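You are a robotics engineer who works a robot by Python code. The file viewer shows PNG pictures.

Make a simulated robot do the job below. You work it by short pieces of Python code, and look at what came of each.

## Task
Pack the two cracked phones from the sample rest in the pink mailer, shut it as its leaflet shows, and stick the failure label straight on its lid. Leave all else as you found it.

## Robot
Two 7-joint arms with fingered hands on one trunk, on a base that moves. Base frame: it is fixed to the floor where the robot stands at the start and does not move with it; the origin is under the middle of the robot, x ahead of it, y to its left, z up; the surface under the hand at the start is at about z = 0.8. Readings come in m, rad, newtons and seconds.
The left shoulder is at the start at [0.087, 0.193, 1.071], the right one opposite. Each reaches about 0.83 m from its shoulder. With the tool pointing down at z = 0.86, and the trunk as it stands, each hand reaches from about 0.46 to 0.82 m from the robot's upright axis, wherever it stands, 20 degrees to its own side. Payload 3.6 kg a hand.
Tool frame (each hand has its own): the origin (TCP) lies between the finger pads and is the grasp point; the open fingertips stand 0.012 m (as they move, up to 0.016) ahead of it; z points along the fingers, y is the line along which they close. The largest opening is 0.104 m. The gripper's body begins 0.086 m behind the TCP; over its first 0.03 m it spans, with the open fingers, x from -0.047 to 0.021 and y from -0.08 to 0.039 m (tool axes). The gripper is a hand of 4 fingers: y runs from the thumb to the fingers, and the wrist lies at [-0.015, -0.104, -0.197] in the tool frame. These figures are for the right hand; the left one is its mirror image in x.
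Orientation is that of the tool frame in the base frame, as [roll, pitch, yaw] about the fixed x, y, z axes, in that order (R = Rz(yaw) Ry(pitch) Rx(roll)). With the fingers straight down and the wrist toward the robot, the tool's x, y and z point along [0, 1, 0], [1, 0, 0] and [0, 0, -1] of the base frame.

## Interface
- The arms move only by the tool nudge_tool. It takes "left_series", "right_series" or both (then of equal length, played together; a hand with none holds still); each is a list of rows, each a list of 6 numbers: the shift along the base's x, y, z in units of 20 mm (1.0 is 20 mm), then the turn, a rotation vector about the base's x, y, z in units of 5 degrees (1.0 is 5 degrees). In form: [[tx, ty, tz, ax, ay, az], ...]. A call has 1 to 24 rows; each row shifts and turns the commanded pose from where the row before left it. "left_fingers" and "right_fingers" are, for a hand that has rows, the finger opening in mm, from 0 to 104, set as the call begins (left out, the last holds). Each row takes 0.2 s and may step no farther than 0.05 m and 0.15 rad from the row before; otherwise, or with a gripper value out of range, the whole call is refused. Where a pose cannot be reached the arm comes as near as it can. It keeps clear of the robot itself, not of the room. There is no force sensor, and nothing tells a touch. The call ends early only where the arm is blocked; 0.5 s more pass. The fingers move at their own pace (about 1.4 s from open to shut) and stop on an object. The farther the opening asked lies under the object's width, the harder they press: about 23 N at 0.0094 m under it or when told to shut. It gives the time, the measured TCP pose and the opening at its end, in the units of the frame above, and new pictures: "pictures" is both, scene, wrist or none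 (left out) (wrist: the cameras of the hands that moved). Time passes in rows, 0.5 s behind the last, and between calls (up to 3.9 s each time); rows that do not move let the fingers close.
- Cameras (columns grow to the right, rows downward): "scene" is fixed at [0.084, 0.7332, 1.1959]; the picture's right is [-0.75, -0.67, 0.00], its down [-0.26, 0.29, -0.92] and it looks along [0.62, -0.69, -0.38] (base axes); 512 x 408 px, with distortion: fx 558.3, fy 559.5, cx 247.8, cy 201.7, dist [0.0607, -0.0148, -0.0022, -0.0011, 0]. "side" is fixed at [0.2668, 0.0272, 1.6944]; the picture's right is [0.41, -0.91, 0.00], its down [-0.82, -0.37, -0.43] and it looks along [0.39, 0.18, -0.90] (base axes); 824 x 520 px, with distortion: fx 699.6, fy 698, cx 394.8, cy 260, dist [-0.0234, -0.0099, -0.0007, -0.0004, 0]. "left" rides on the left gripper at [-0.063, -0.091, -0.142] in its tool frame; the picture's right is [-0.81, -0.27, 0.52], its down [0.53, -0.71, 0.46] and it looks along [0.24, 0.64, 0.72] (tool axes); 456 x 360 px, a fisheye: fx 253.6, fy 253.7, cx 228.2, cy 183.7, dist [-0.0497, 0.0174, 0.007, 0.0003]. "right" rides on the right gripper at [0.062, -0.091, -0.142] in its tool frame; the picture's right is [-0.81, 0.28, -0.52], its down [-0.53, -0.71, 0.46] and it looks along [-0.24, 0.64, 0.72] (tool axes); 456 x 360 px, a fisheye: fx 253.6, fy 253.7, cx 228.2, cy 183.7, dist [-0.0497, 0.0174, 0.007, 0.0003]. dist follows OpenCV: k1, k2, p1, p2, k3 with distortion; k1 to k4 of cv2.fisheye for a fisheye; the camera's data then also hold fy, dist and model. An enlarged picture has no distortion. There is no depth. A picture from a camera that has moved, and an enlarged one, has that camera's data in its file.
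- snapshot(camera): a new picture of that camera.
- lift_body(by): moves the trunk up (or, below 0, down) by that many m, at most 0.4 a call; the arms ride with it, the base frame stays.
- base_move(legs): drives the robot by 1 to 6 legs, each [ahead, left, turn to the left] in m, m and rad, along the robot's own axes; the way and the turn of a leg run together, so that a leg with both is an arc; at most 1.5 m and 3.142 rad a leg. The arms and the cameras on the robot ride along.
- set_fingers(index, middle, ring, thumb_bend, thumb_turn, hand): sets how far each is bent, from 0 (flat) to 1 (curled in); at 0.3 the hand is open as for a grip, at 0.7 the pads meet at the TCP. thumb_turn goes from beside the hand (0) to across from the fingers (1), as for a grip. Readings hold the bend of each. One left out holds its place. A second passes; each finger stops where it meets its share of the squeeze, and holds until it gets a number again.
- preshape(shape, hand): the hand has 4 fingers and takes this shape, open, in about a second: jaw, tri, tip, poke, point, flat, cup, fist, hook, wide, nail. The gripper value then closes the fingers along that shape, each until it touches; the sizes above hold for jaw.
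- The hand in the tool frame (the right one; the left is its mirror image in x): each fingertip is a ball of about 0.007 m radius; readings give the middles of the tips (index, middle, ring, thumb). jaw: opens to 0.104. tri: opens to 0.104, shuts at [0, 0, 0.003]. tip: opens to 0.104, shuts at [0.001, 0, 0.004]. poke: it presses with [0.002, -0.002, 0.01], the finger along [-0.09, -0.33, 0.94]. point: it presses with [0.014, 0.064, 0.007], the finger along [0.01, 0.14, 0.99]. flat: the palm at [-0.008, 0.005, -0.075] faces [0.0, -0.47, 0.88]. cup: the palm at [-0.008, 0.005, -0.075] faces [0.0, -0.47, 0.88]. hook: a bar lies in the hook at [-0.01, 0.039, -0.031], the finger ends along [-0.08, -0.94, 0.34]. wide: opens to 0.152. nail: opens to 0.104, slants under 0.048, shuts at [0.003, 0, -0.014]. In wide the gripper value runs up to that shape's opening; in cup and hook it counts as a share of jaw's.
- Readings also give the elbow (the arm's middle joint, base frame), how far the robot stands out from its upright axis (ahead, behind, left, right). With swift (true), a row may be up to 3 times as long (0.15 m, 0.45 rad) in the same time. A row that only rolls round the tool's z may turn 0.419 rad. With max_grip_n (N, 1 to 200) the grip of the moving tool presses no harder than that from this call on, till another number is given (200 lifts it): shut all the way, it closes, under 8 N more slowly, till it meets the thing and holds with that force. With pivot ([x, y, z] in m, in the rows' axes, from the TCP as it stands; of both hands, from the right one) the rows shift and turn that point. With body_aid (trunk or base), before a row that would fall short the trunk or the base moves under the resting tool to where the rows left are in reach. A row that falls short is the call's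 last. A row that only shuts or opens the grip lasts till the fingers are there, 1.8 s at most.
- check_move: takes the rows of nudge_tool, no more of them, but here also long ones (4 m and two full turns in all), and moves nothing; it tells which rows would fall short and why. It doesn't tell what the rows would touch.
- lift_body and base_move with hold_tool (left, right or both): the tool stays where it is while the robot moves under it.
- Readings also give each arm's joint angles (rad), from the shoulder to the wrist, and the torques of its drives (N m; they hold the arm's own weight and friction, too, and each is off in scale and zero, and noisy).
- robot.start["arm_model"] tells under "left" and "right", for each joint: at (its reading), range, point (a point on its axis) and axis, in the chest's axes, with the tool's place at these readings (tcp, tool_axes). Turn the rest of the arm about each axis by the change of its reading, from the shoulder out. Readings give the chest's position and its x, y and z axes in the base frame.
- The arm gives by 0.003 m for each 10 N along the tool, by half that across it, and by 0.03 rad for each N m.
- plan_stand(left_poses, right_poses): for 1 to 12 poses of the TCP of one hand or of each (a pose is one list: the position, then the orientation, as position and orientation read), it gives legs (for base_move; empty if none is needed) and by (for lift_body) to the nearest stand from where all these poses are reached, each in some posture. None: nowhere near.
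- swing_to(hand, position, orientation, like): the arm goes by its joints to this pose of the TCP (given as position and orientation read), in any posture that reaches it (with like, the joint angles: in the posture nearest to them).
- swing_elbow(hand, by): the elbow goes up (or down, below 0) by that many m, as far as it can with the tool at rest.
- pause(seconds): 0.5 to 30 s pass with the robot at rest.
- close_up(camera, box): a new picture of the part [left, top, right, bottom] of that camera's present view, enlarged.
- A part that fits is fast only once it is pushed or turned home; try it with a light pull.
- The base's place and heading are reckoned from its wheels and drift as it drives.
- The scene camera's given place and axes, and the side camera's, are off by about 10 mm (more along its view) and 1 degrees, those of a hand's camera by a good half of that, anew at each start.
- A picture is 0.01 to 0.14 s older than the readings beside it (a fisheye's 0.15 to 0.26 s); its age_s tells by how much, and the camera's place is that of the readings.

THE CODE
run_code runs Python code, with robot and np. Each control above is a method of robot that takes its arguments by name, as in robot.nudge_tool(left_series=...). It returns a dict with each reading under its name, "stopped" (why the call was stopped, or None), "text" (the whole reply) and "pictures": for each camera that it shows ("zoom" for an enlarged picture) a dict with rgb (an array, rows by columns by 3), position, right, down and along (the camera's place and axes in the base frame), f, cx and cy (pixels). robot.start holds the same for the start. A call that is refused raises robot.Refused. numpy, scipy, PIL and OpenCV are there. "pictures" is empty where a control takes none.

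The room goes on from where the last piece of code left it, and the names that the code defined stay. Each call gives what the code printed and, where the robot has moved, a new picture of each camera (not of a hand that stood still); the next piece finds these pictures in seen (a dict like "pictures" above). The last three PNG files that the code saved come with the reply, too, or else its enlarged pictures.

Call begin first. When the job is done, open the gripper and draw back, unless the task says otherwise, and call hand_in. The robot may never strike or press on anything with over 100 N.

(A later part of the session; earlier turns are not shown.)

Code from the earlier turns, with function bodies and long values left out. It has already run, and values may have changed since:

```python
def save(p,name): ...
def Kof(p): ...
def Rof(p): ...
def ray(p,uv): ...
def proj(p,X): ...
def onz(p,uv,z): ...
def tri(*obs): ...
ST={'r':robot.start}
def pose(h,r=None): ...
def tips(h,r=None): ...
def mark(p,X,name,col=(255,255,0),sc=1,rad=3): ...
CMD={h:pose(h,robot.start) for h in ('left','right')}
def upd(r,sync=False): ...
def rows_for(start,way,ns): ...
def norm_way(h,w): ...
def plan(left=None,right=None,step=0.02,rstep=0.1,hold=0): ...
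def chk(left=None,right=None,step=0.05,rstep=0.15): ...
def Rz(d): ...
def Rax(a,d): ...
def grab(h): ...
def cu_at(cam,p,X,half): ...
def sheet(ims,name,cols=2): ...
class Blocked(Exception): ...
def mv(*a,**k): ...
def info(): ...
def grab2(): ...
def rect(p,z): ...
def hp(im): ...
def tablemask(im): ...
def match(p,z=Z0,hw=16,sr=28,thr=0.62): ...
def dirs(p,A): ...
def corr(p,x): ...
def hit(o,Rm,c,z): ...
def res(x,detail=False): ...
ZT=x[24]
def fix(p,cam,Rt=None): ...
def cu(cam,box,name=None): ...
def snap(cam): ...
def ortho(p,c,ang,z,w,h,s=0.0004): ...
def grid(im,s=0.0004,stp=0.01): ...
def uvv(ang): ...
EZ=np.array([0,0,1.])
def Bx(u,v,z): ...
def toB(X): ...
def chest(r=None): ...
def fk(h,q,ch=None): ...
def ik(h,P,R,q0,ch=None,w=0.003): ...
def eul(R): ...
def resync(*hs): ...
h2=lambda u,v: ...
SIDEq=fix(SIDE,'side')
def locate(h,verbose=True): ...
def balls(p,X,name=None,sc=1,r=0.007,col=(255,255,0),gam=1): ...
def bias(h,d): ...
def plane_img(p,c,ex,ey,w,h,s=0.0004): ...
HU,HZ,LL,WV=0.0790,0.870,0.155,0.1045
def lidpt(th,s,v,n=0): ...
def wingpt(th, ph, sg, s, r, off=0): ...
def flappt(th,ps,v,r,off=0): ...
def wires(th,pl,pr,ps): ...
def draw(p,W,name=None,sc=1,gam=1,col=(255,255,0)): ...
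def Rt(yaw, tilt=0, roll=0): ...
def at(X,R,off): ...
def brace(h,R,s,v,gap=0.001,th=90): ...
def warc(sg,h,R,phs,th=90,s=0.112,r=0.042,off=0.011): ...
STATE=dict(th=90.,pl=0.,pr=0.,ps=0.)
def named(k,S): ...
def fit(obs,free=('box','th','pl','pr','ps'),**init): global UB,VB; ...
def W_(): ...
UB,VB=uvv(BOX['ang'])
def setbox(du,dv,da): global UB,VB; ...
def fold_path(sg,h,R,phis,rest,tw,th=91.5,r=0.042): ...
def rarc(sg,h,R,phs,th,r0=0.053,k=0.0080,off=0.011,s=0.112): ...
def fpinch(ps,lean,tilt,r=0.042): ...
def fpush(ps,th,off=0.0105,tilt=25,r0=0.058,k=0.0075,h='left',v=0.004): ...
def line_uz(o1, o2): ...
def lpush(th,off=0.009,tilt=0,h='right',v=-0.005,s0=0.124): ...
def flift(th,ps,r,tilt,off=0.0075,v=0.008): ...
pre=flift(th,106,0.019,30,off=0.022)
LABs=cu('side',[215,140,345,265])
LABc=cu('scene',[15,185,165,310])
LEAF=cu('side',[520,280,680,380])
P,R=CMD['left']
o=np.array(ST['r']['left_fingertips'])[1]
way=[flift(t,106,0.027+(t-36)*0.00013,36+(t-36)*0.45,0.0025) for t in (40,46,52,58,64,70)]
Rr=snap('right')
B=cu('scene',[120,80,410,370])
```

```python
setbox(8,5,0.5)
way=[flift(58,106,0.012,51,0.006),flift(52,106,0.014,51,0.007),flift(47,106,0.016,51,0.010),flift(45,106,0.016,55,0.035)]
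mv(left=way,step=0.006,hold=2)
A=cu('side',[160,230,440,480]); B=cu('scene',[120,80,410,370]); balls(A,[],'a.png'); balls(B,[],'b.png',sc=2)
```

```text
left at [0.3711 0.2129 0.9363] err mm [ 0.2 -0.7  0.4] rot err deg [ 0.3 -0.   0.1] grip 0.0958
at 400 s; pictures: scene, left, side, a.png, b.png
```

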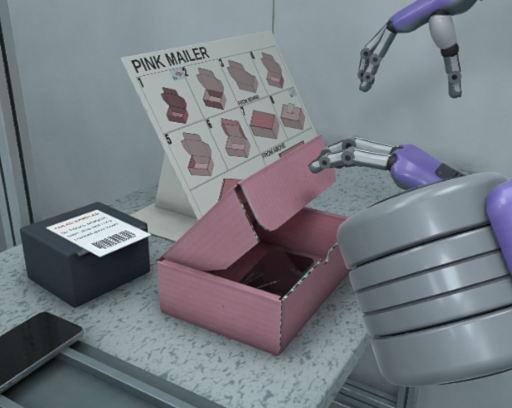

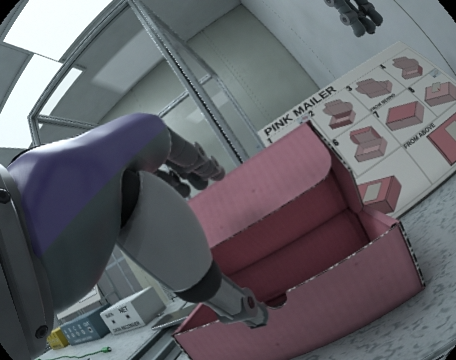

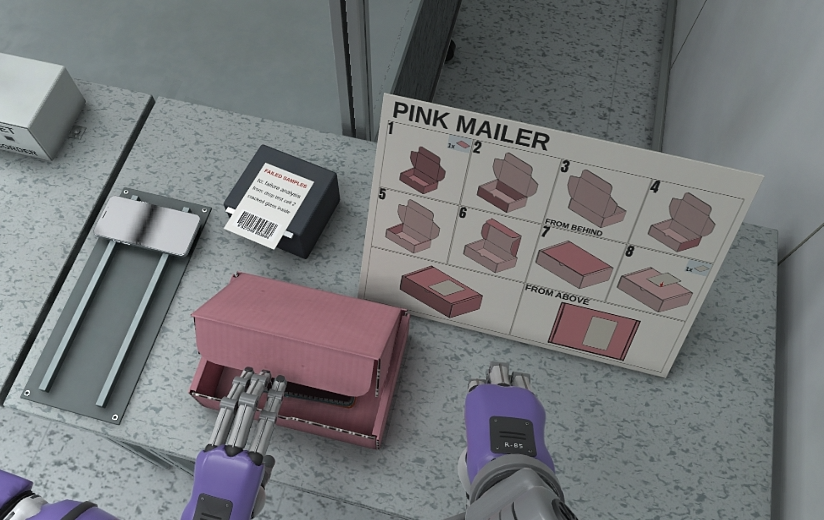

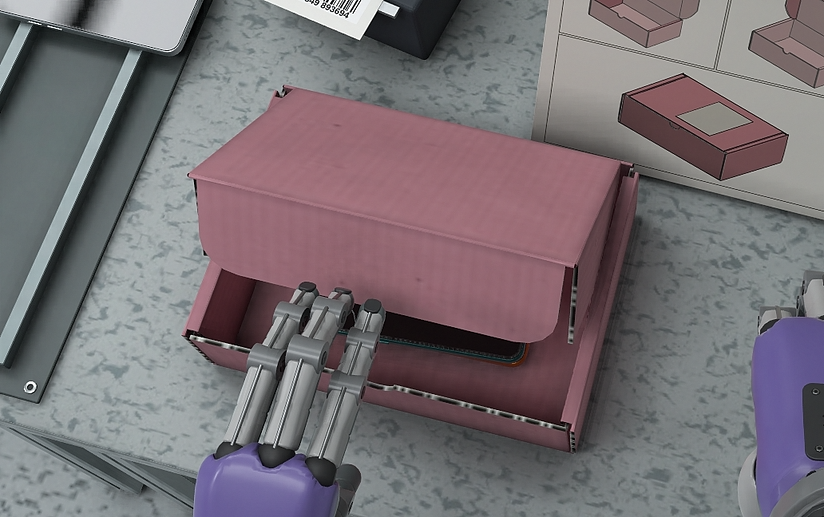

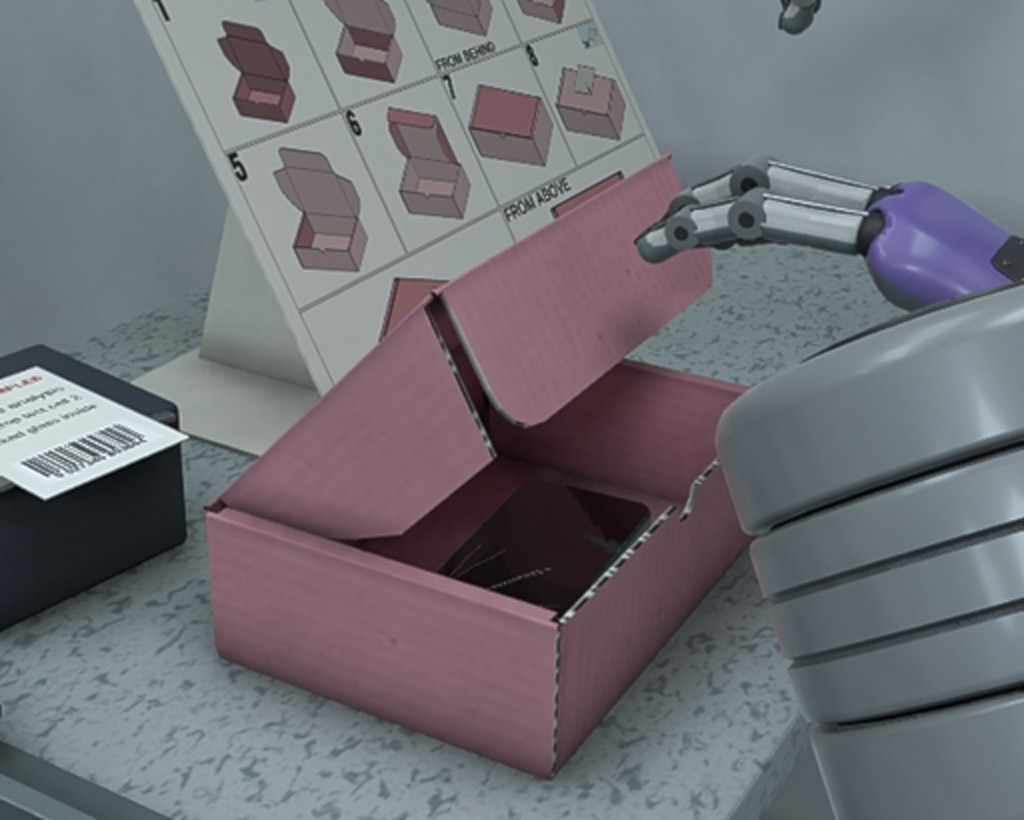

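```python
fit([(A,{'FL':(182,332),'FR':(579,425),'BR':(639,172),'lR':(577,265),'lL':(189,176),'wR':(572,342)}),(B,{'BL':h2(206,510),'FL':h2(555,623),'lL':h2(435,292),'lR':h2(670,155),'wL':h2(494,456),'wLb':h2(405,533)})],free=('box','th','pl','pr'),th=45)
tip=line_uz((A,(420,317)),(B,h2(620,360))); print(tip,np.hypot(tip[0]-HU,tip[1]-HZ),np.degrees(np.arctan2(tip[1]-HZ,HU-tip[0])))
def thumblift(th,tilt,dz=0.018,ps=106):
    R=Rt(0,tilt); o=np.array(ST['r']['left_fingertips'])[3]
    return at(flappt(th,ps,-0.005,0.0625,-0.002)+R[:,2]*dz-R[:,1]*0.0085,R,o)
th=STATE['th']
pre=thumblift(th-5,66,-0.05)
way=[pre,thumblift(th-5,66),thumblift(55,68),thumblift(70,72),thumblift(85,78),thumblift(100,82)]
print([toB(w[0]) for w in way],toB(CMD['left'][0]))
print(chk(left=way))
```

```text
box du,dv mm 10.1 5.3 dang 1.0 {'th': np.float64(48.1), 'pl': np.float64(90.9), 'pr': np.float64(88.1), 'ps': 106} res mm [ 2.7 -0.5 -0.5  0.3  0.3 -1.4 -0.3 -0.4  0.1 -0.4 -0.2  2.2 -0.2  1.6 -1.1  0.3  0.7 -1.1 -0.  -2.4  1.9  0.3  0.1  1.5]
[-0.0549  0.9306] 0.1469784429493222 24.340921251471126
[array([-0.0871, -0.0048,  0.9866]), array([-0.025 , -0.0048,  0.9589]), array([-0.0132, -0.0048,  0.9879]), array([ 0.0081, -0.0048,  1.0204]), array([ 0.0347, -0.0048,  1.0463]), array([ 0.0676, -0.0048,  1.062 ])] [-0.107  -0.0023  0.9359]
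every row is in reach
left fingertips at the last pose, as now bent (base frame): [[0.554, 0.239, 1.118], [0.552, 0.256, 1.12], [0.546, 0.272, 1.12], [0.535, 0.241, 1.003]]
at 402 s; pictures: scene, side
```

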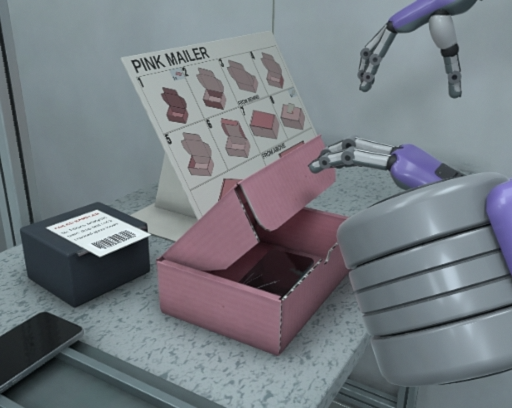

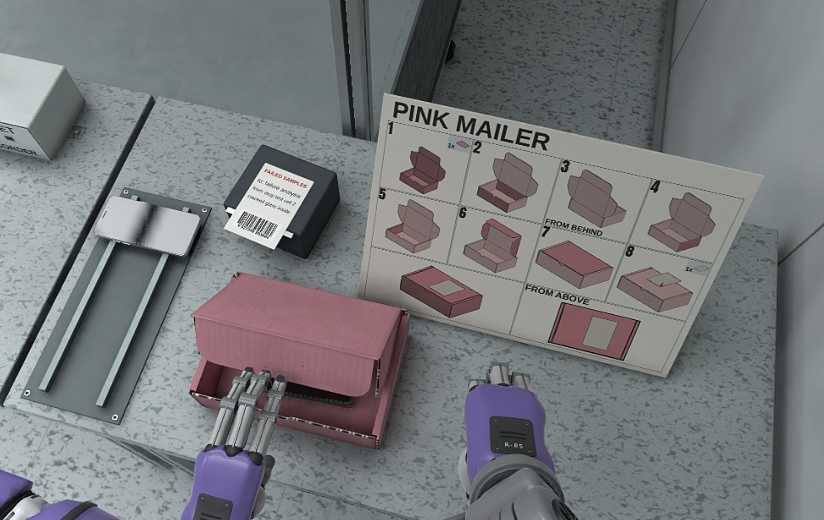

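```python
mv(left=way[:2],step=0.008)
b1=cu('scene',[120,80,410,370])
mv(left=way[2:]+[thumblift(106,82,0.022)],step=0.008)
b2=cu('scene',[120,80,410,370])
P,R=CMD['left']; mv(left=(P-EZ*0.04-UB*0.03,R),step=0.008,hold=2)
A=cu('side',[160,180,480,470]); B=cu('scene',[110,80,400,370]); sheet([b1['rgb'],b2['rgb']],'c.png'); balls(A,[],'a.png'); balls(B,[],'b.png',sc=2)
```

```text
left at [0.452  0.2249 0.9577] err mm [ 0.  -1.6 -1.2] rot err deg [ 0.2 -0.   0.1] grip 0.0958
left at [0.5617 0.2469 1.0634] err mm [-0.  -0.5 -0.9] rot err deg [-0.1 -0.2  0.2] grip 0.0926
left at [0.5315 0.2412 1.0224] err mm [-0.8 -0.5 -1.9] rot err deg [-0.1 -0.2  0.4] grip 0.1008
at 415 s; pictures: scene, left, side, c.png, a.png, b.png
```

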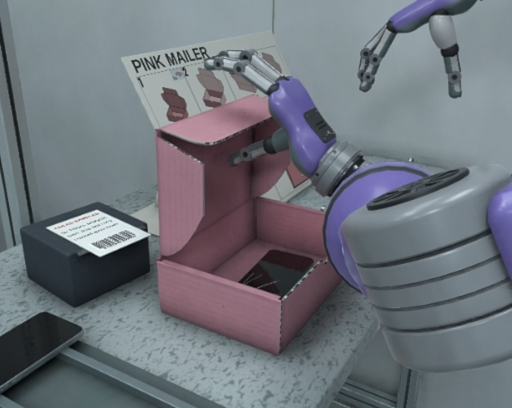

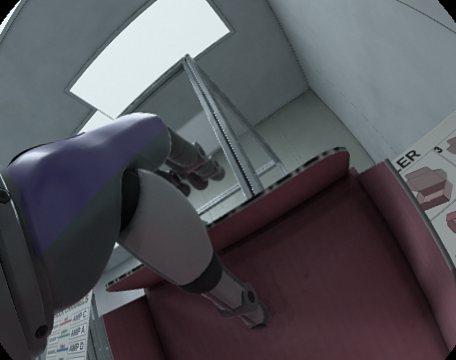

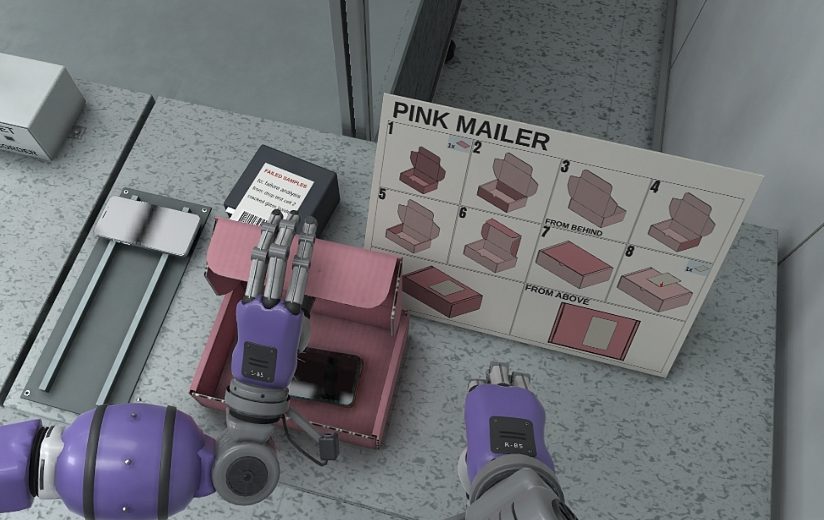

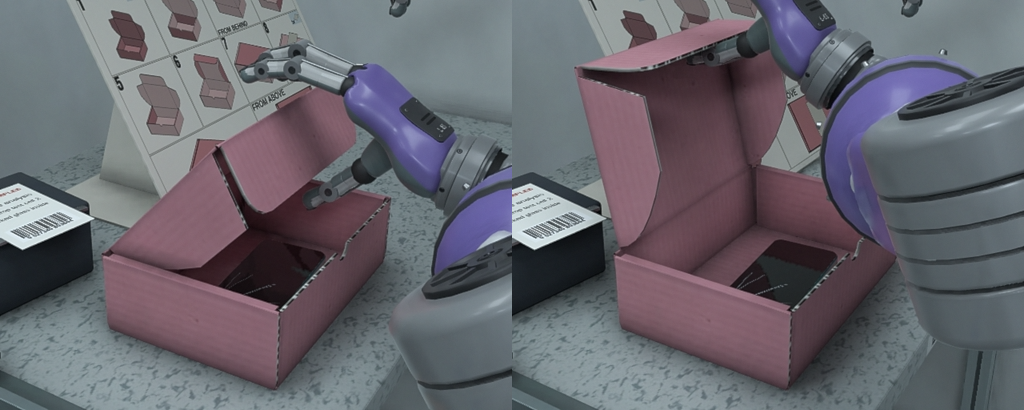

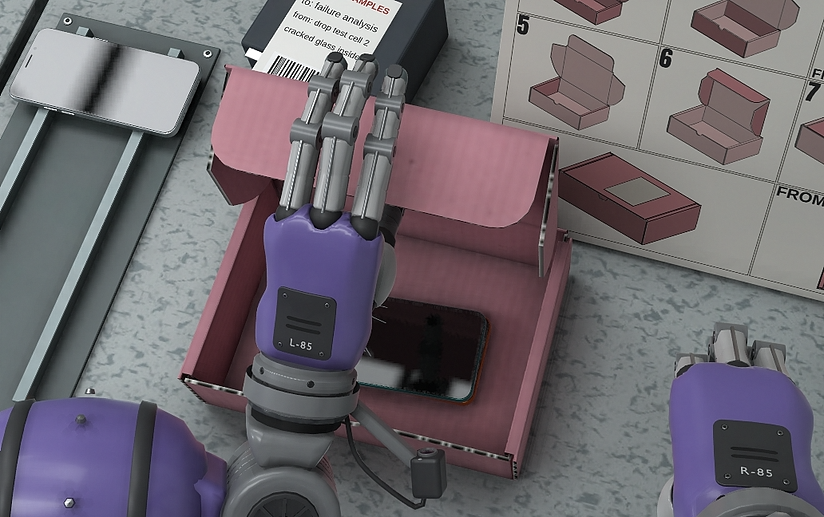

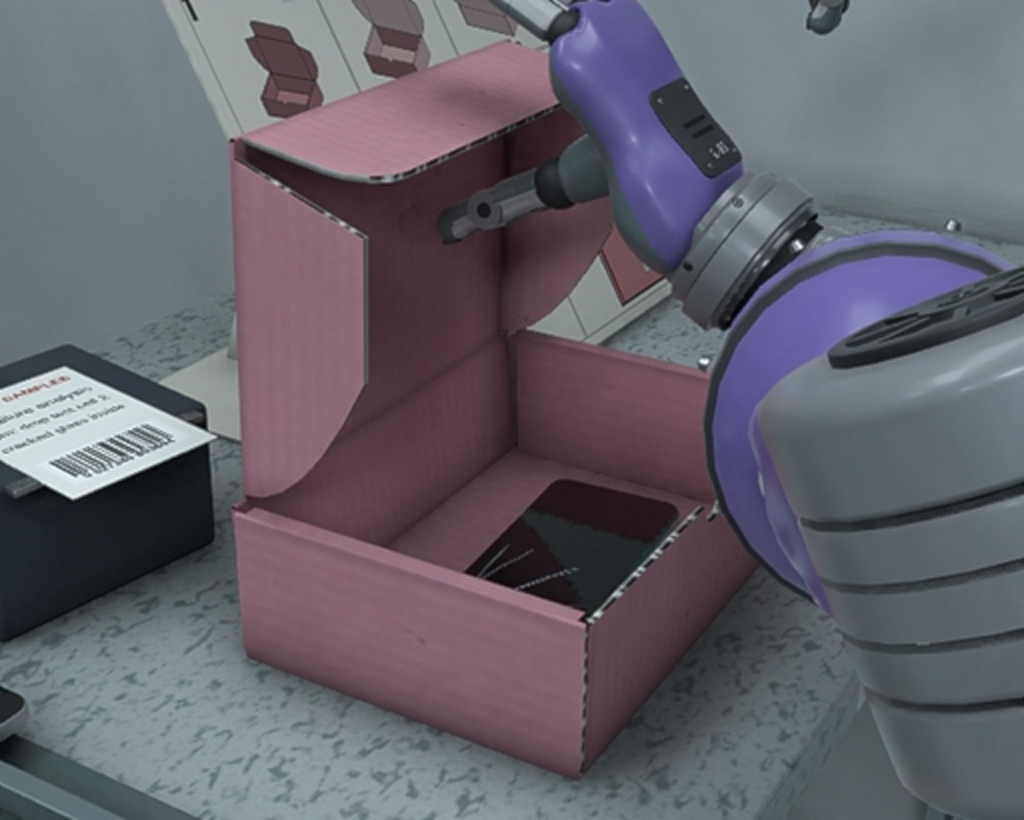

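```python
fit([(A,{'FL':(179,377),'FR':(521,456),'BR':(571,238),'lR':(558,139),'lL':(226,66),'wR':(542,246),'wRb':(541,276),'wL':(209,168),'fR':(505,227)}),(B,{'BL':h2(233,510),'FL':h2(583,623),'lL':h2(233,141),'wL':h2(365,237),'wLb':h2(365,384),'fL':h2(388,180)})],th=90,ps=103)
th0=STATE['th']; ps0=STATE['ps']
mv(left=fpinch(ps0,0,84),lf=50,step=0.006)
mv(left=(None,None),lf=0,hold=4,max_grip_n=22)
mv(left=[fpinch(100,0,76),fpinch(90,0,66),fpinch(80,0,56),fpinch(70,0,46)],step=0.005,rstep=0.06)
B=cu('scene',[110,30,400,370]); draw(B,wires(th0,91,88,70),'b.png',sc=2)
```

```text
box du,dv mm 9.7 5.3 dang 1.1 {'th': np.float64(90.2), 'pl': np.float64(92.8), 'pr': np.float64(87.3), 'ps': np.float64(101.0)} res mm [ 1.8 -1.1 -1.1  0.5  1.  -1.4  0.4 -2.6  0.8 -1.4 -0.3 -1.5  0.3  1.4 -1.3  0.7 -3.8  0.7  0.7  1.8 -0.5  0.4 -1.2  0.1  0.4 -0.9  1.9  0.6  4.6  0.1]
left at [0.5106 0.2347 1.0195] err mm [-0.1 -2.8 -1.4] rot err deg [ 0.2 -0.2  0.2] grip 0.0527
left at [0.5117 0.2378 1.0208] err mm [ 1.   0.3 -0.1] rot err deg [ 0.3 -0.4  0.5] grip 0.0
left at [0.5137 0.238  1.0442] err mm [-1.5 -0.3 -0.2] rot err deg [ 0.3 -0.3 -0.2] grip 0.0
at 424 s; pictures: scene, left, side, b.png
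```

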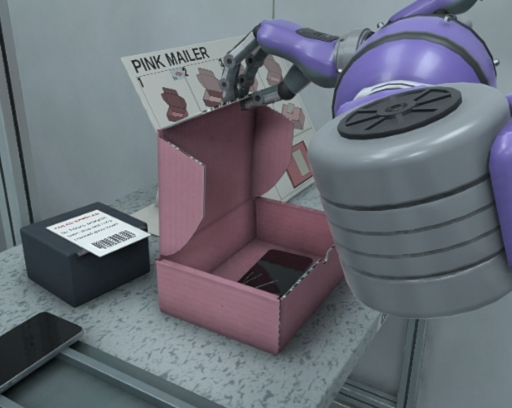

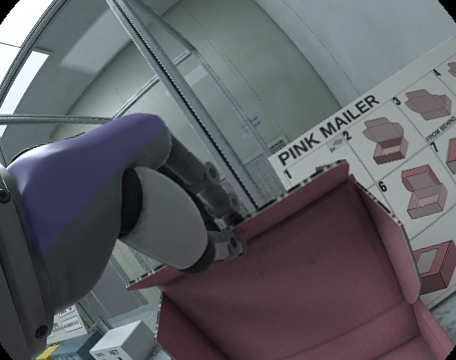

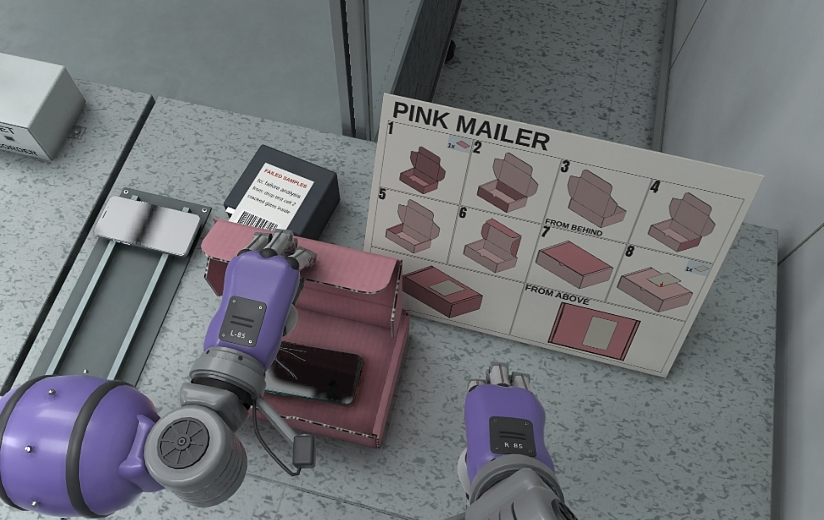

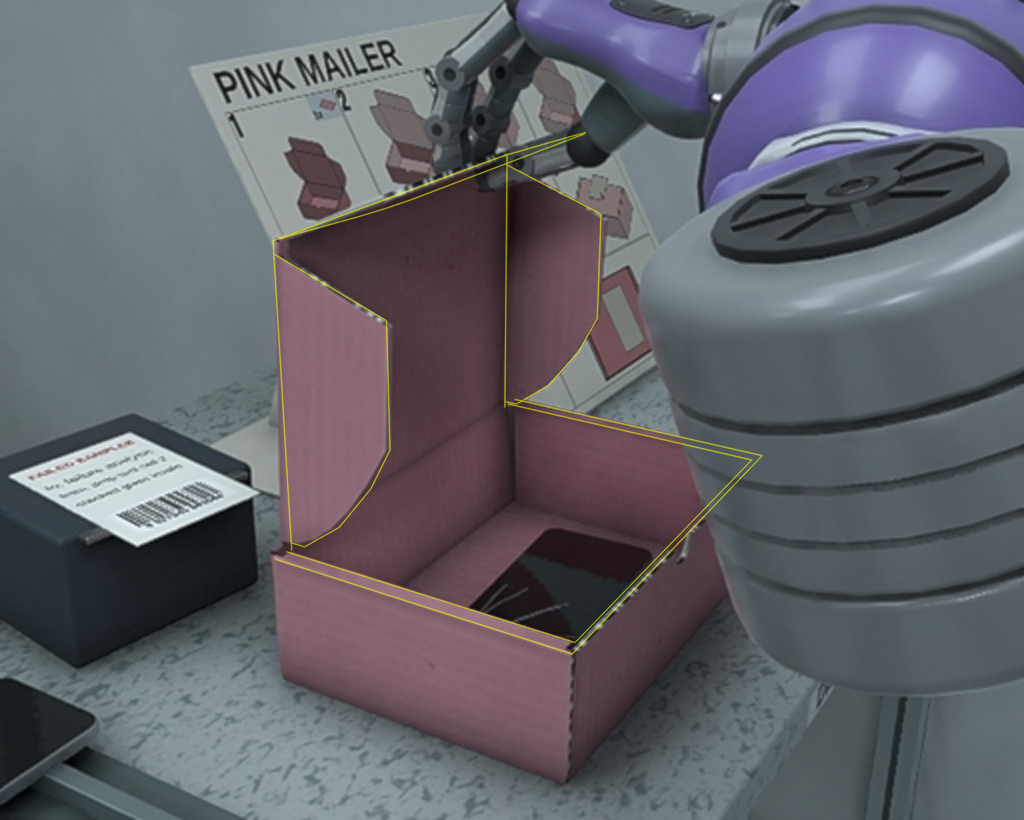

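```python
mv(left=[fpinch(60,0,36),fpinch(50,0,26),fpinch(42,0,18)],step=0.005,rstep=0.06,hold=3)
B1=cu('scene',[110,30,400,370])
mv(left=[fpinch(50,0,35),fpinch(62,0,56)],step=0.005,rstep=0.08)
mv(left=(None,None),lf=50,hold=3)
B=cu('scene',[110,30,400,370]); Ll=snap('left')
sheet([draw(B1,wires(th0,91,88,42),sc=1.5),draw(B,wires(th0,91,88,62),sc=1.5)],'a.png'); draw(Ll,wires(th0,91,88,62),'b.png',sc=2,gam=0.7)
```

```text
left at [0.5271 0.2403 1.0595] err mm [-1.6 -0.6 -1.3] rot err deg [ 0.5 -0.4 -0.2] grip 0.0
left at [0.5161 0.2367 1.0483] err mm [-1.1 -2.  -1.2] rot err deg [ 0.4 -0.1 -0. ] grip 0.0
left at [0.516  0.2368 1.0483] err mm [-1.2 -1.9 -1.2] rot err deg [ 0.3 -0.1  0.2] grip 0.0478
at 434 s; pictures: scene, left, side, a.png, b.png
```

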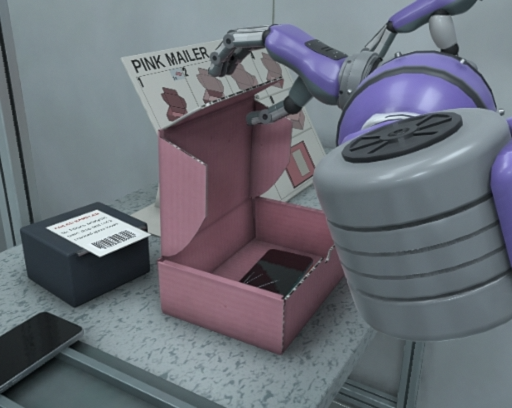

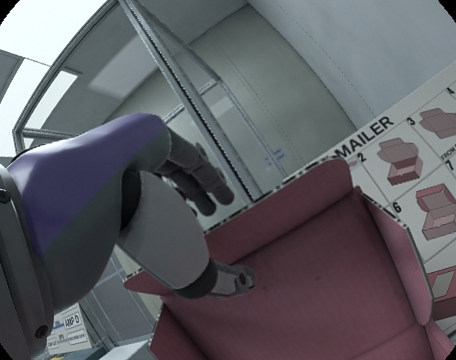

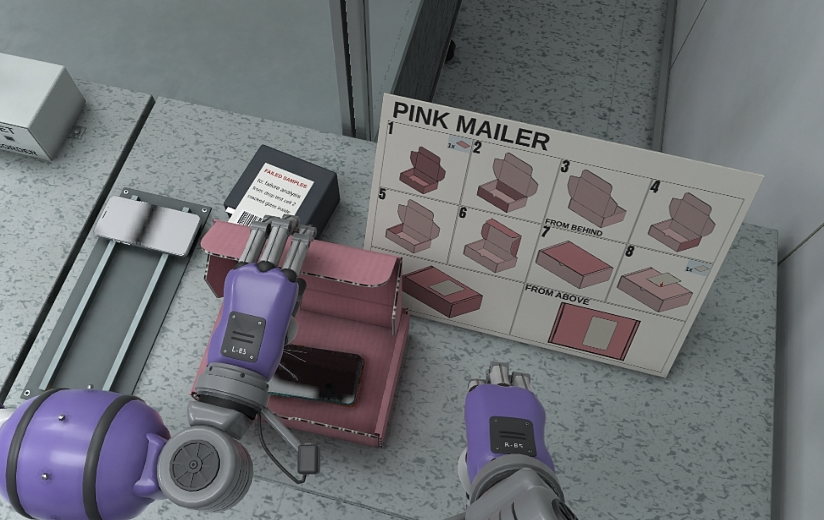

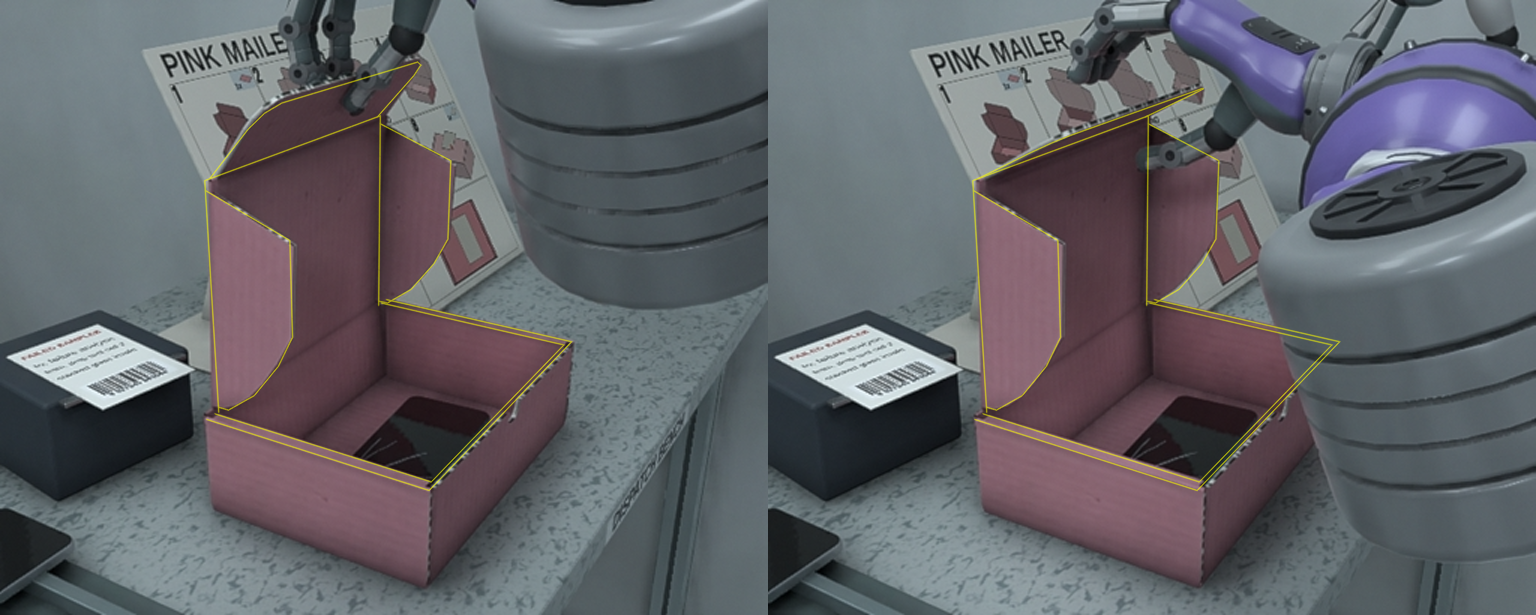

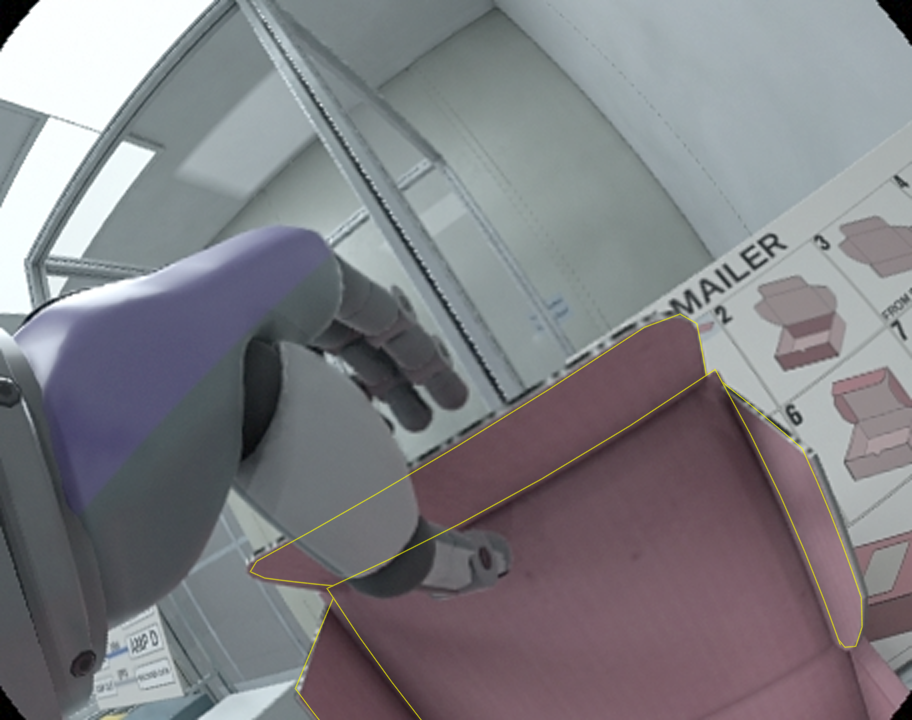

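```python
STATE['ps']=62
P,R=CMD['left']
mv(left=[(P-R[:,2]*0.05,R),(Bx(-0.07,0.10,1.10),Rt(0,30)),(Bx(-0.07,0.24,1.08),Rt(-20,5))],step=0.015)
balls(LABs,[],'a.png'); balls(LABc,[],'b.png',sc=2); balls(LEAF,[],'c.png')
```

```text
left at [0.3604 0.4575 1.0785] err mm [-1.  -0.9 -1.5] rot err deg [ 0.2 -0.3 -0.1] grip 0.0478
at 441 s; pictures: scene, left, side, a.png, b.png, c.png
```

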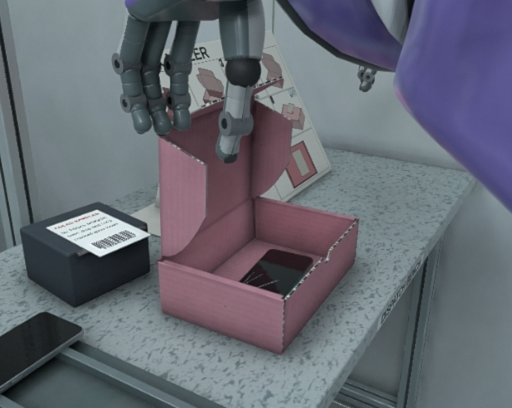

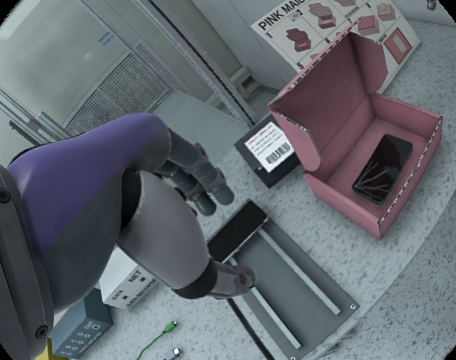

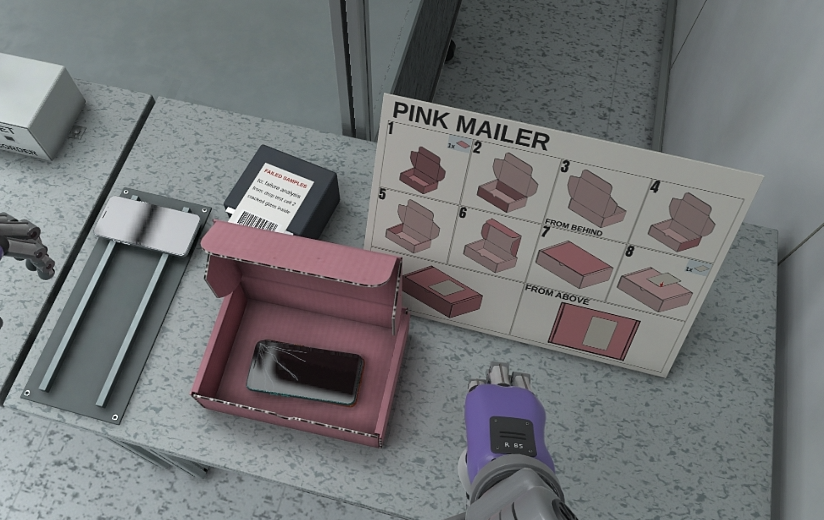

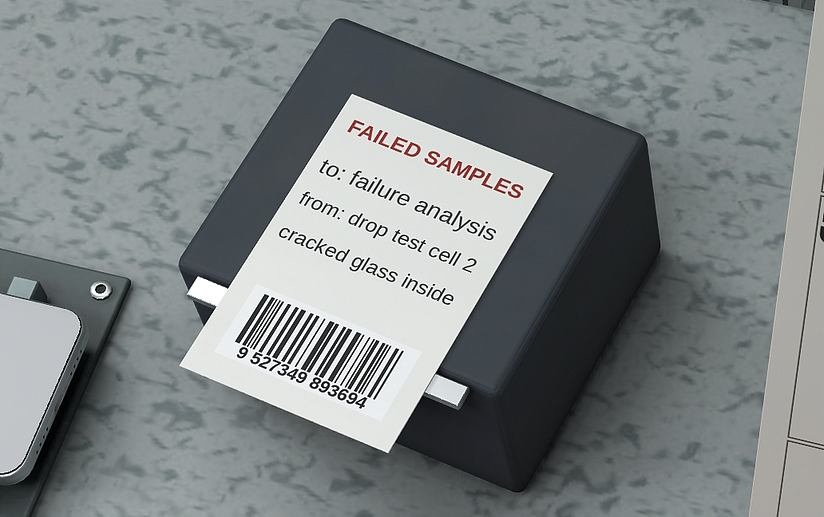

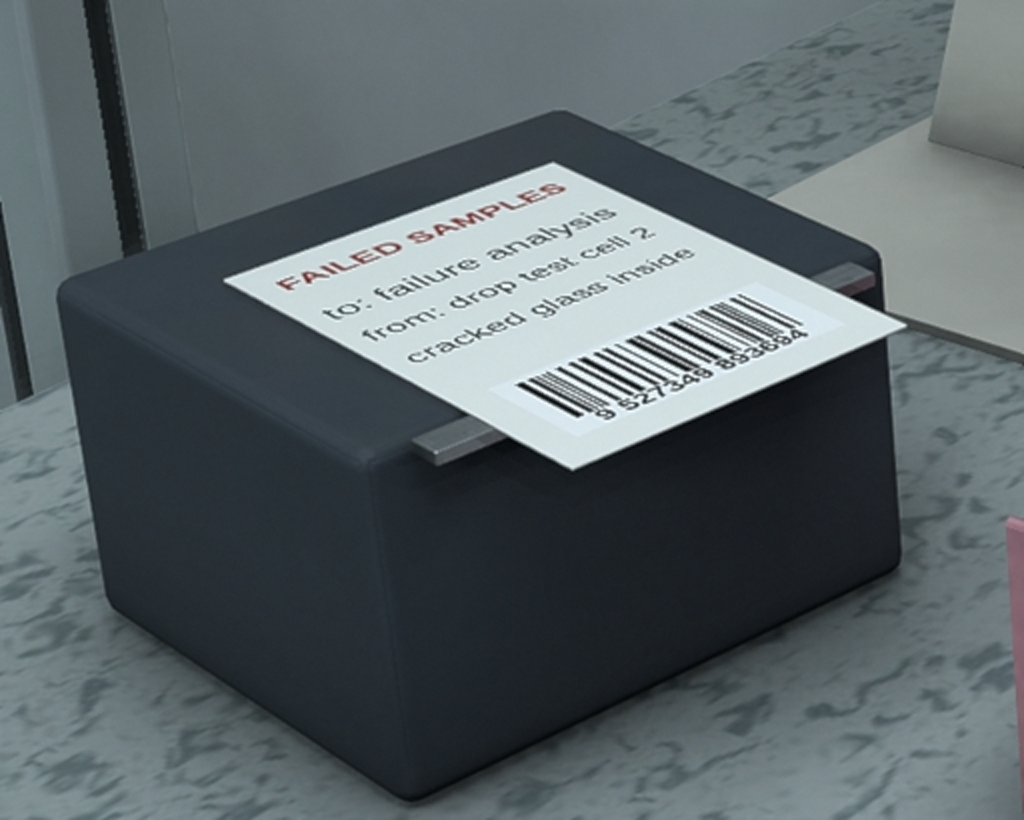

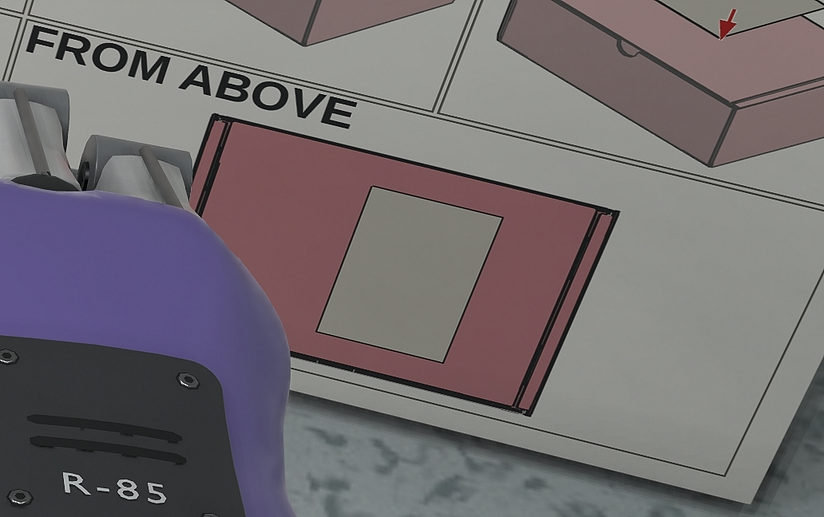

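```python
LC={k:tri((LABs,a),(LABc,h2(*b))) for k,(a,b) in {'TL':((352,94),(223,279)),'TR':((553,173),(555,163)),'NL':((179,367),(573,469)),'NR':((388,453),(907,326)),'barL':((187,296),(437,452)),'barR':((459,403),(874,274))}.items()}
A=cu('side',[160,180,480,470]); B=cu('scene',[110,30,400,370])
balls(A,[],'a.png'); balls(B,[],'b.png',sc=2)
for k,(X,e) in LC.items(): print(k,X,toB(X),e)
print(np.linalg.norm(LC['TL'][0]-LC['TR'][0]),np.linalg.norm(LC['TL'][0]-LC['NL'][0]),np.linalg.norm(LC['NR'][0]-LC['NL'][0]),np.linalg.norm(LC['NR'][0]-LC['TR'][0]))
```

```text
TL [0.6951 0.4073 0.8773] [0.2482 0.1273 0.8773] [0.0002, 0.0002]
TR [0.6947 0.3313 0.8773] [0.2335 0.0527 0.8773] [0.0002, 0.0002]
NL [0.5808 0.4076 0.8771] [0.136  0.149  0.8771] [0.0001, 0.0001]
NR [0.581  0.3318 0.8771] [0.1219 0.0745 0.8771] [0.0, 0.0]
barL [0.6051 0.419  0.8762] [0.162  0.1556 0.8762] [0.0003, 0.0003]
barR [0.606  0.3198 0.876 ] [0.1442 0.058  0.876 ] [0.0005, 0.0005]
0.07599299473196337 0.11427650409511526 0.07576863743254916 0.11368037378324712
at 444 s; pictures: a.png, b.png
```

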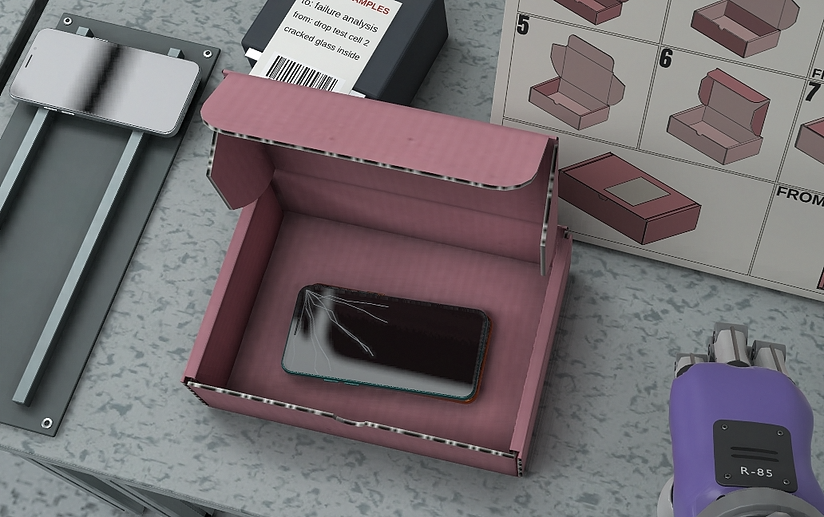

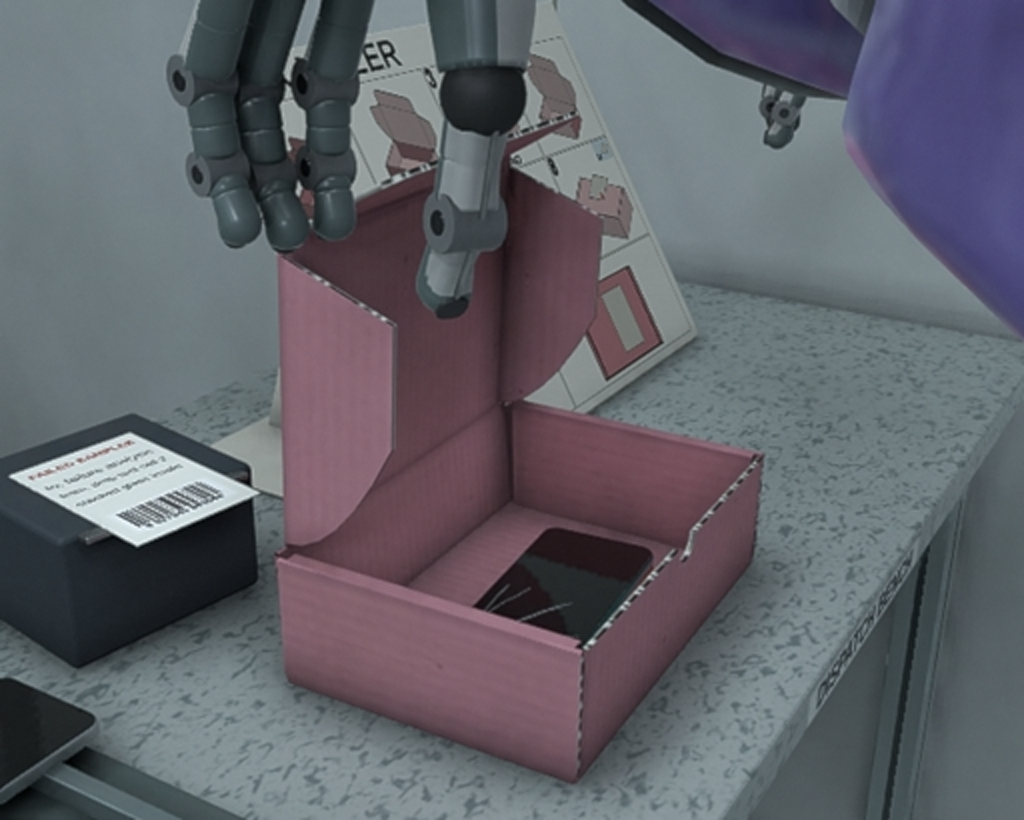

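```python
fit([(A,{'FL':(182,379),'FR':(527,454),'BR':(571,232),'lR':(557,141),'lL':(223,71),'wR':(542,247),'wRb':(542,276),'wL':(207,172),'fR':(512,187)}),(B,{'BL':h2(278,557),'FL':h2(580,650),'FR':h2(764,455),'lL':h2(279,246),'wL':h2(394,324),'wLb':h2(394,449)})])
print('bench edge',toB(onz(SIDEq,(130,446),ZT)),toB(onz(SIDEq,(330,497),ZT)))
Rr_=Rt(0,0); o=np.array(ST['r']['right_fingertips'])[1]
hk=lambda u,z: at(Bx(u,-0.008,z),Rr_,o)
way=[hk(-0.06,0.95),hk(-0.06,0.853),hk(-0.070,0.853),hk(-0.106,0.853)]
print(chk(right=way))
mv(right=way[0],step=0.02); resync('right'); mv(right=way[1],step=0.012); mv(right=way[2:],step=0.005)
mv(right=[hk(-0.097,0.853),hk(-0.097,0.95)],step=0.012)
A=cu('side',[150,200,470,490]); B=cu('scene',[130,50,420,390]); balls(A,[],'a.png'); balls(B,[],'b.png',sc=2)
```

```text
box du,dv mm 9.8 4.2 dang 2.0 {'th': np.float64(89.1), 'pl': np.float64(92.4), 'pr': np.float64(87.7), 'ps': np.float64(57.4)} res mm [ 1.3 -0.  -2.2  0.4  1.2  1.   0.5 -2.8  1.  -0.5 -0.1 -1.   0.1  1.4 -0.8  2.5 -6.3 -0.1 -0.1  1.4 -1.   0.5 -2.7 -1.5 -0.1 -2.   0.7 -0.2  1.1  1.3]
bench edge [-0.1479  0.193   0.8022] [-0.1525 -0.0675  0.8022]
every row is in reach
right fingertips at the last pose, as now bent (base frame): [[0.368, 0.222, 0.855], [0.372, 0.205, 0.854], [0.375, 0.188, 0.858], [0.254, 0.192, 0.857]]
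right at [0.3562 0.2128 0.9537] err mm [-0.8 -0.4  0.4] rot err deg [-0.6  0.2 -0.3] grip 0.0947
right at [0.3581 0.2134 0.8558] err mm [ 1.1  0.2 -0.5] rot err deg [0.2 0.1 0.3] grip 0.0947
right at [0.3125 0.2033 0.8563] err mm [ 0.5 -0.5  0. ] rot err deg [0.2 0.1 0.3] grip 0.0947
right at [0.3209 0.2062 0.9556] err mm [0.1 0.6 2.3] rot err deg [0.2 0.1 0.3] grip 0.0949
at 456 s; pictures: scene, right, side, a.png, b.png
```

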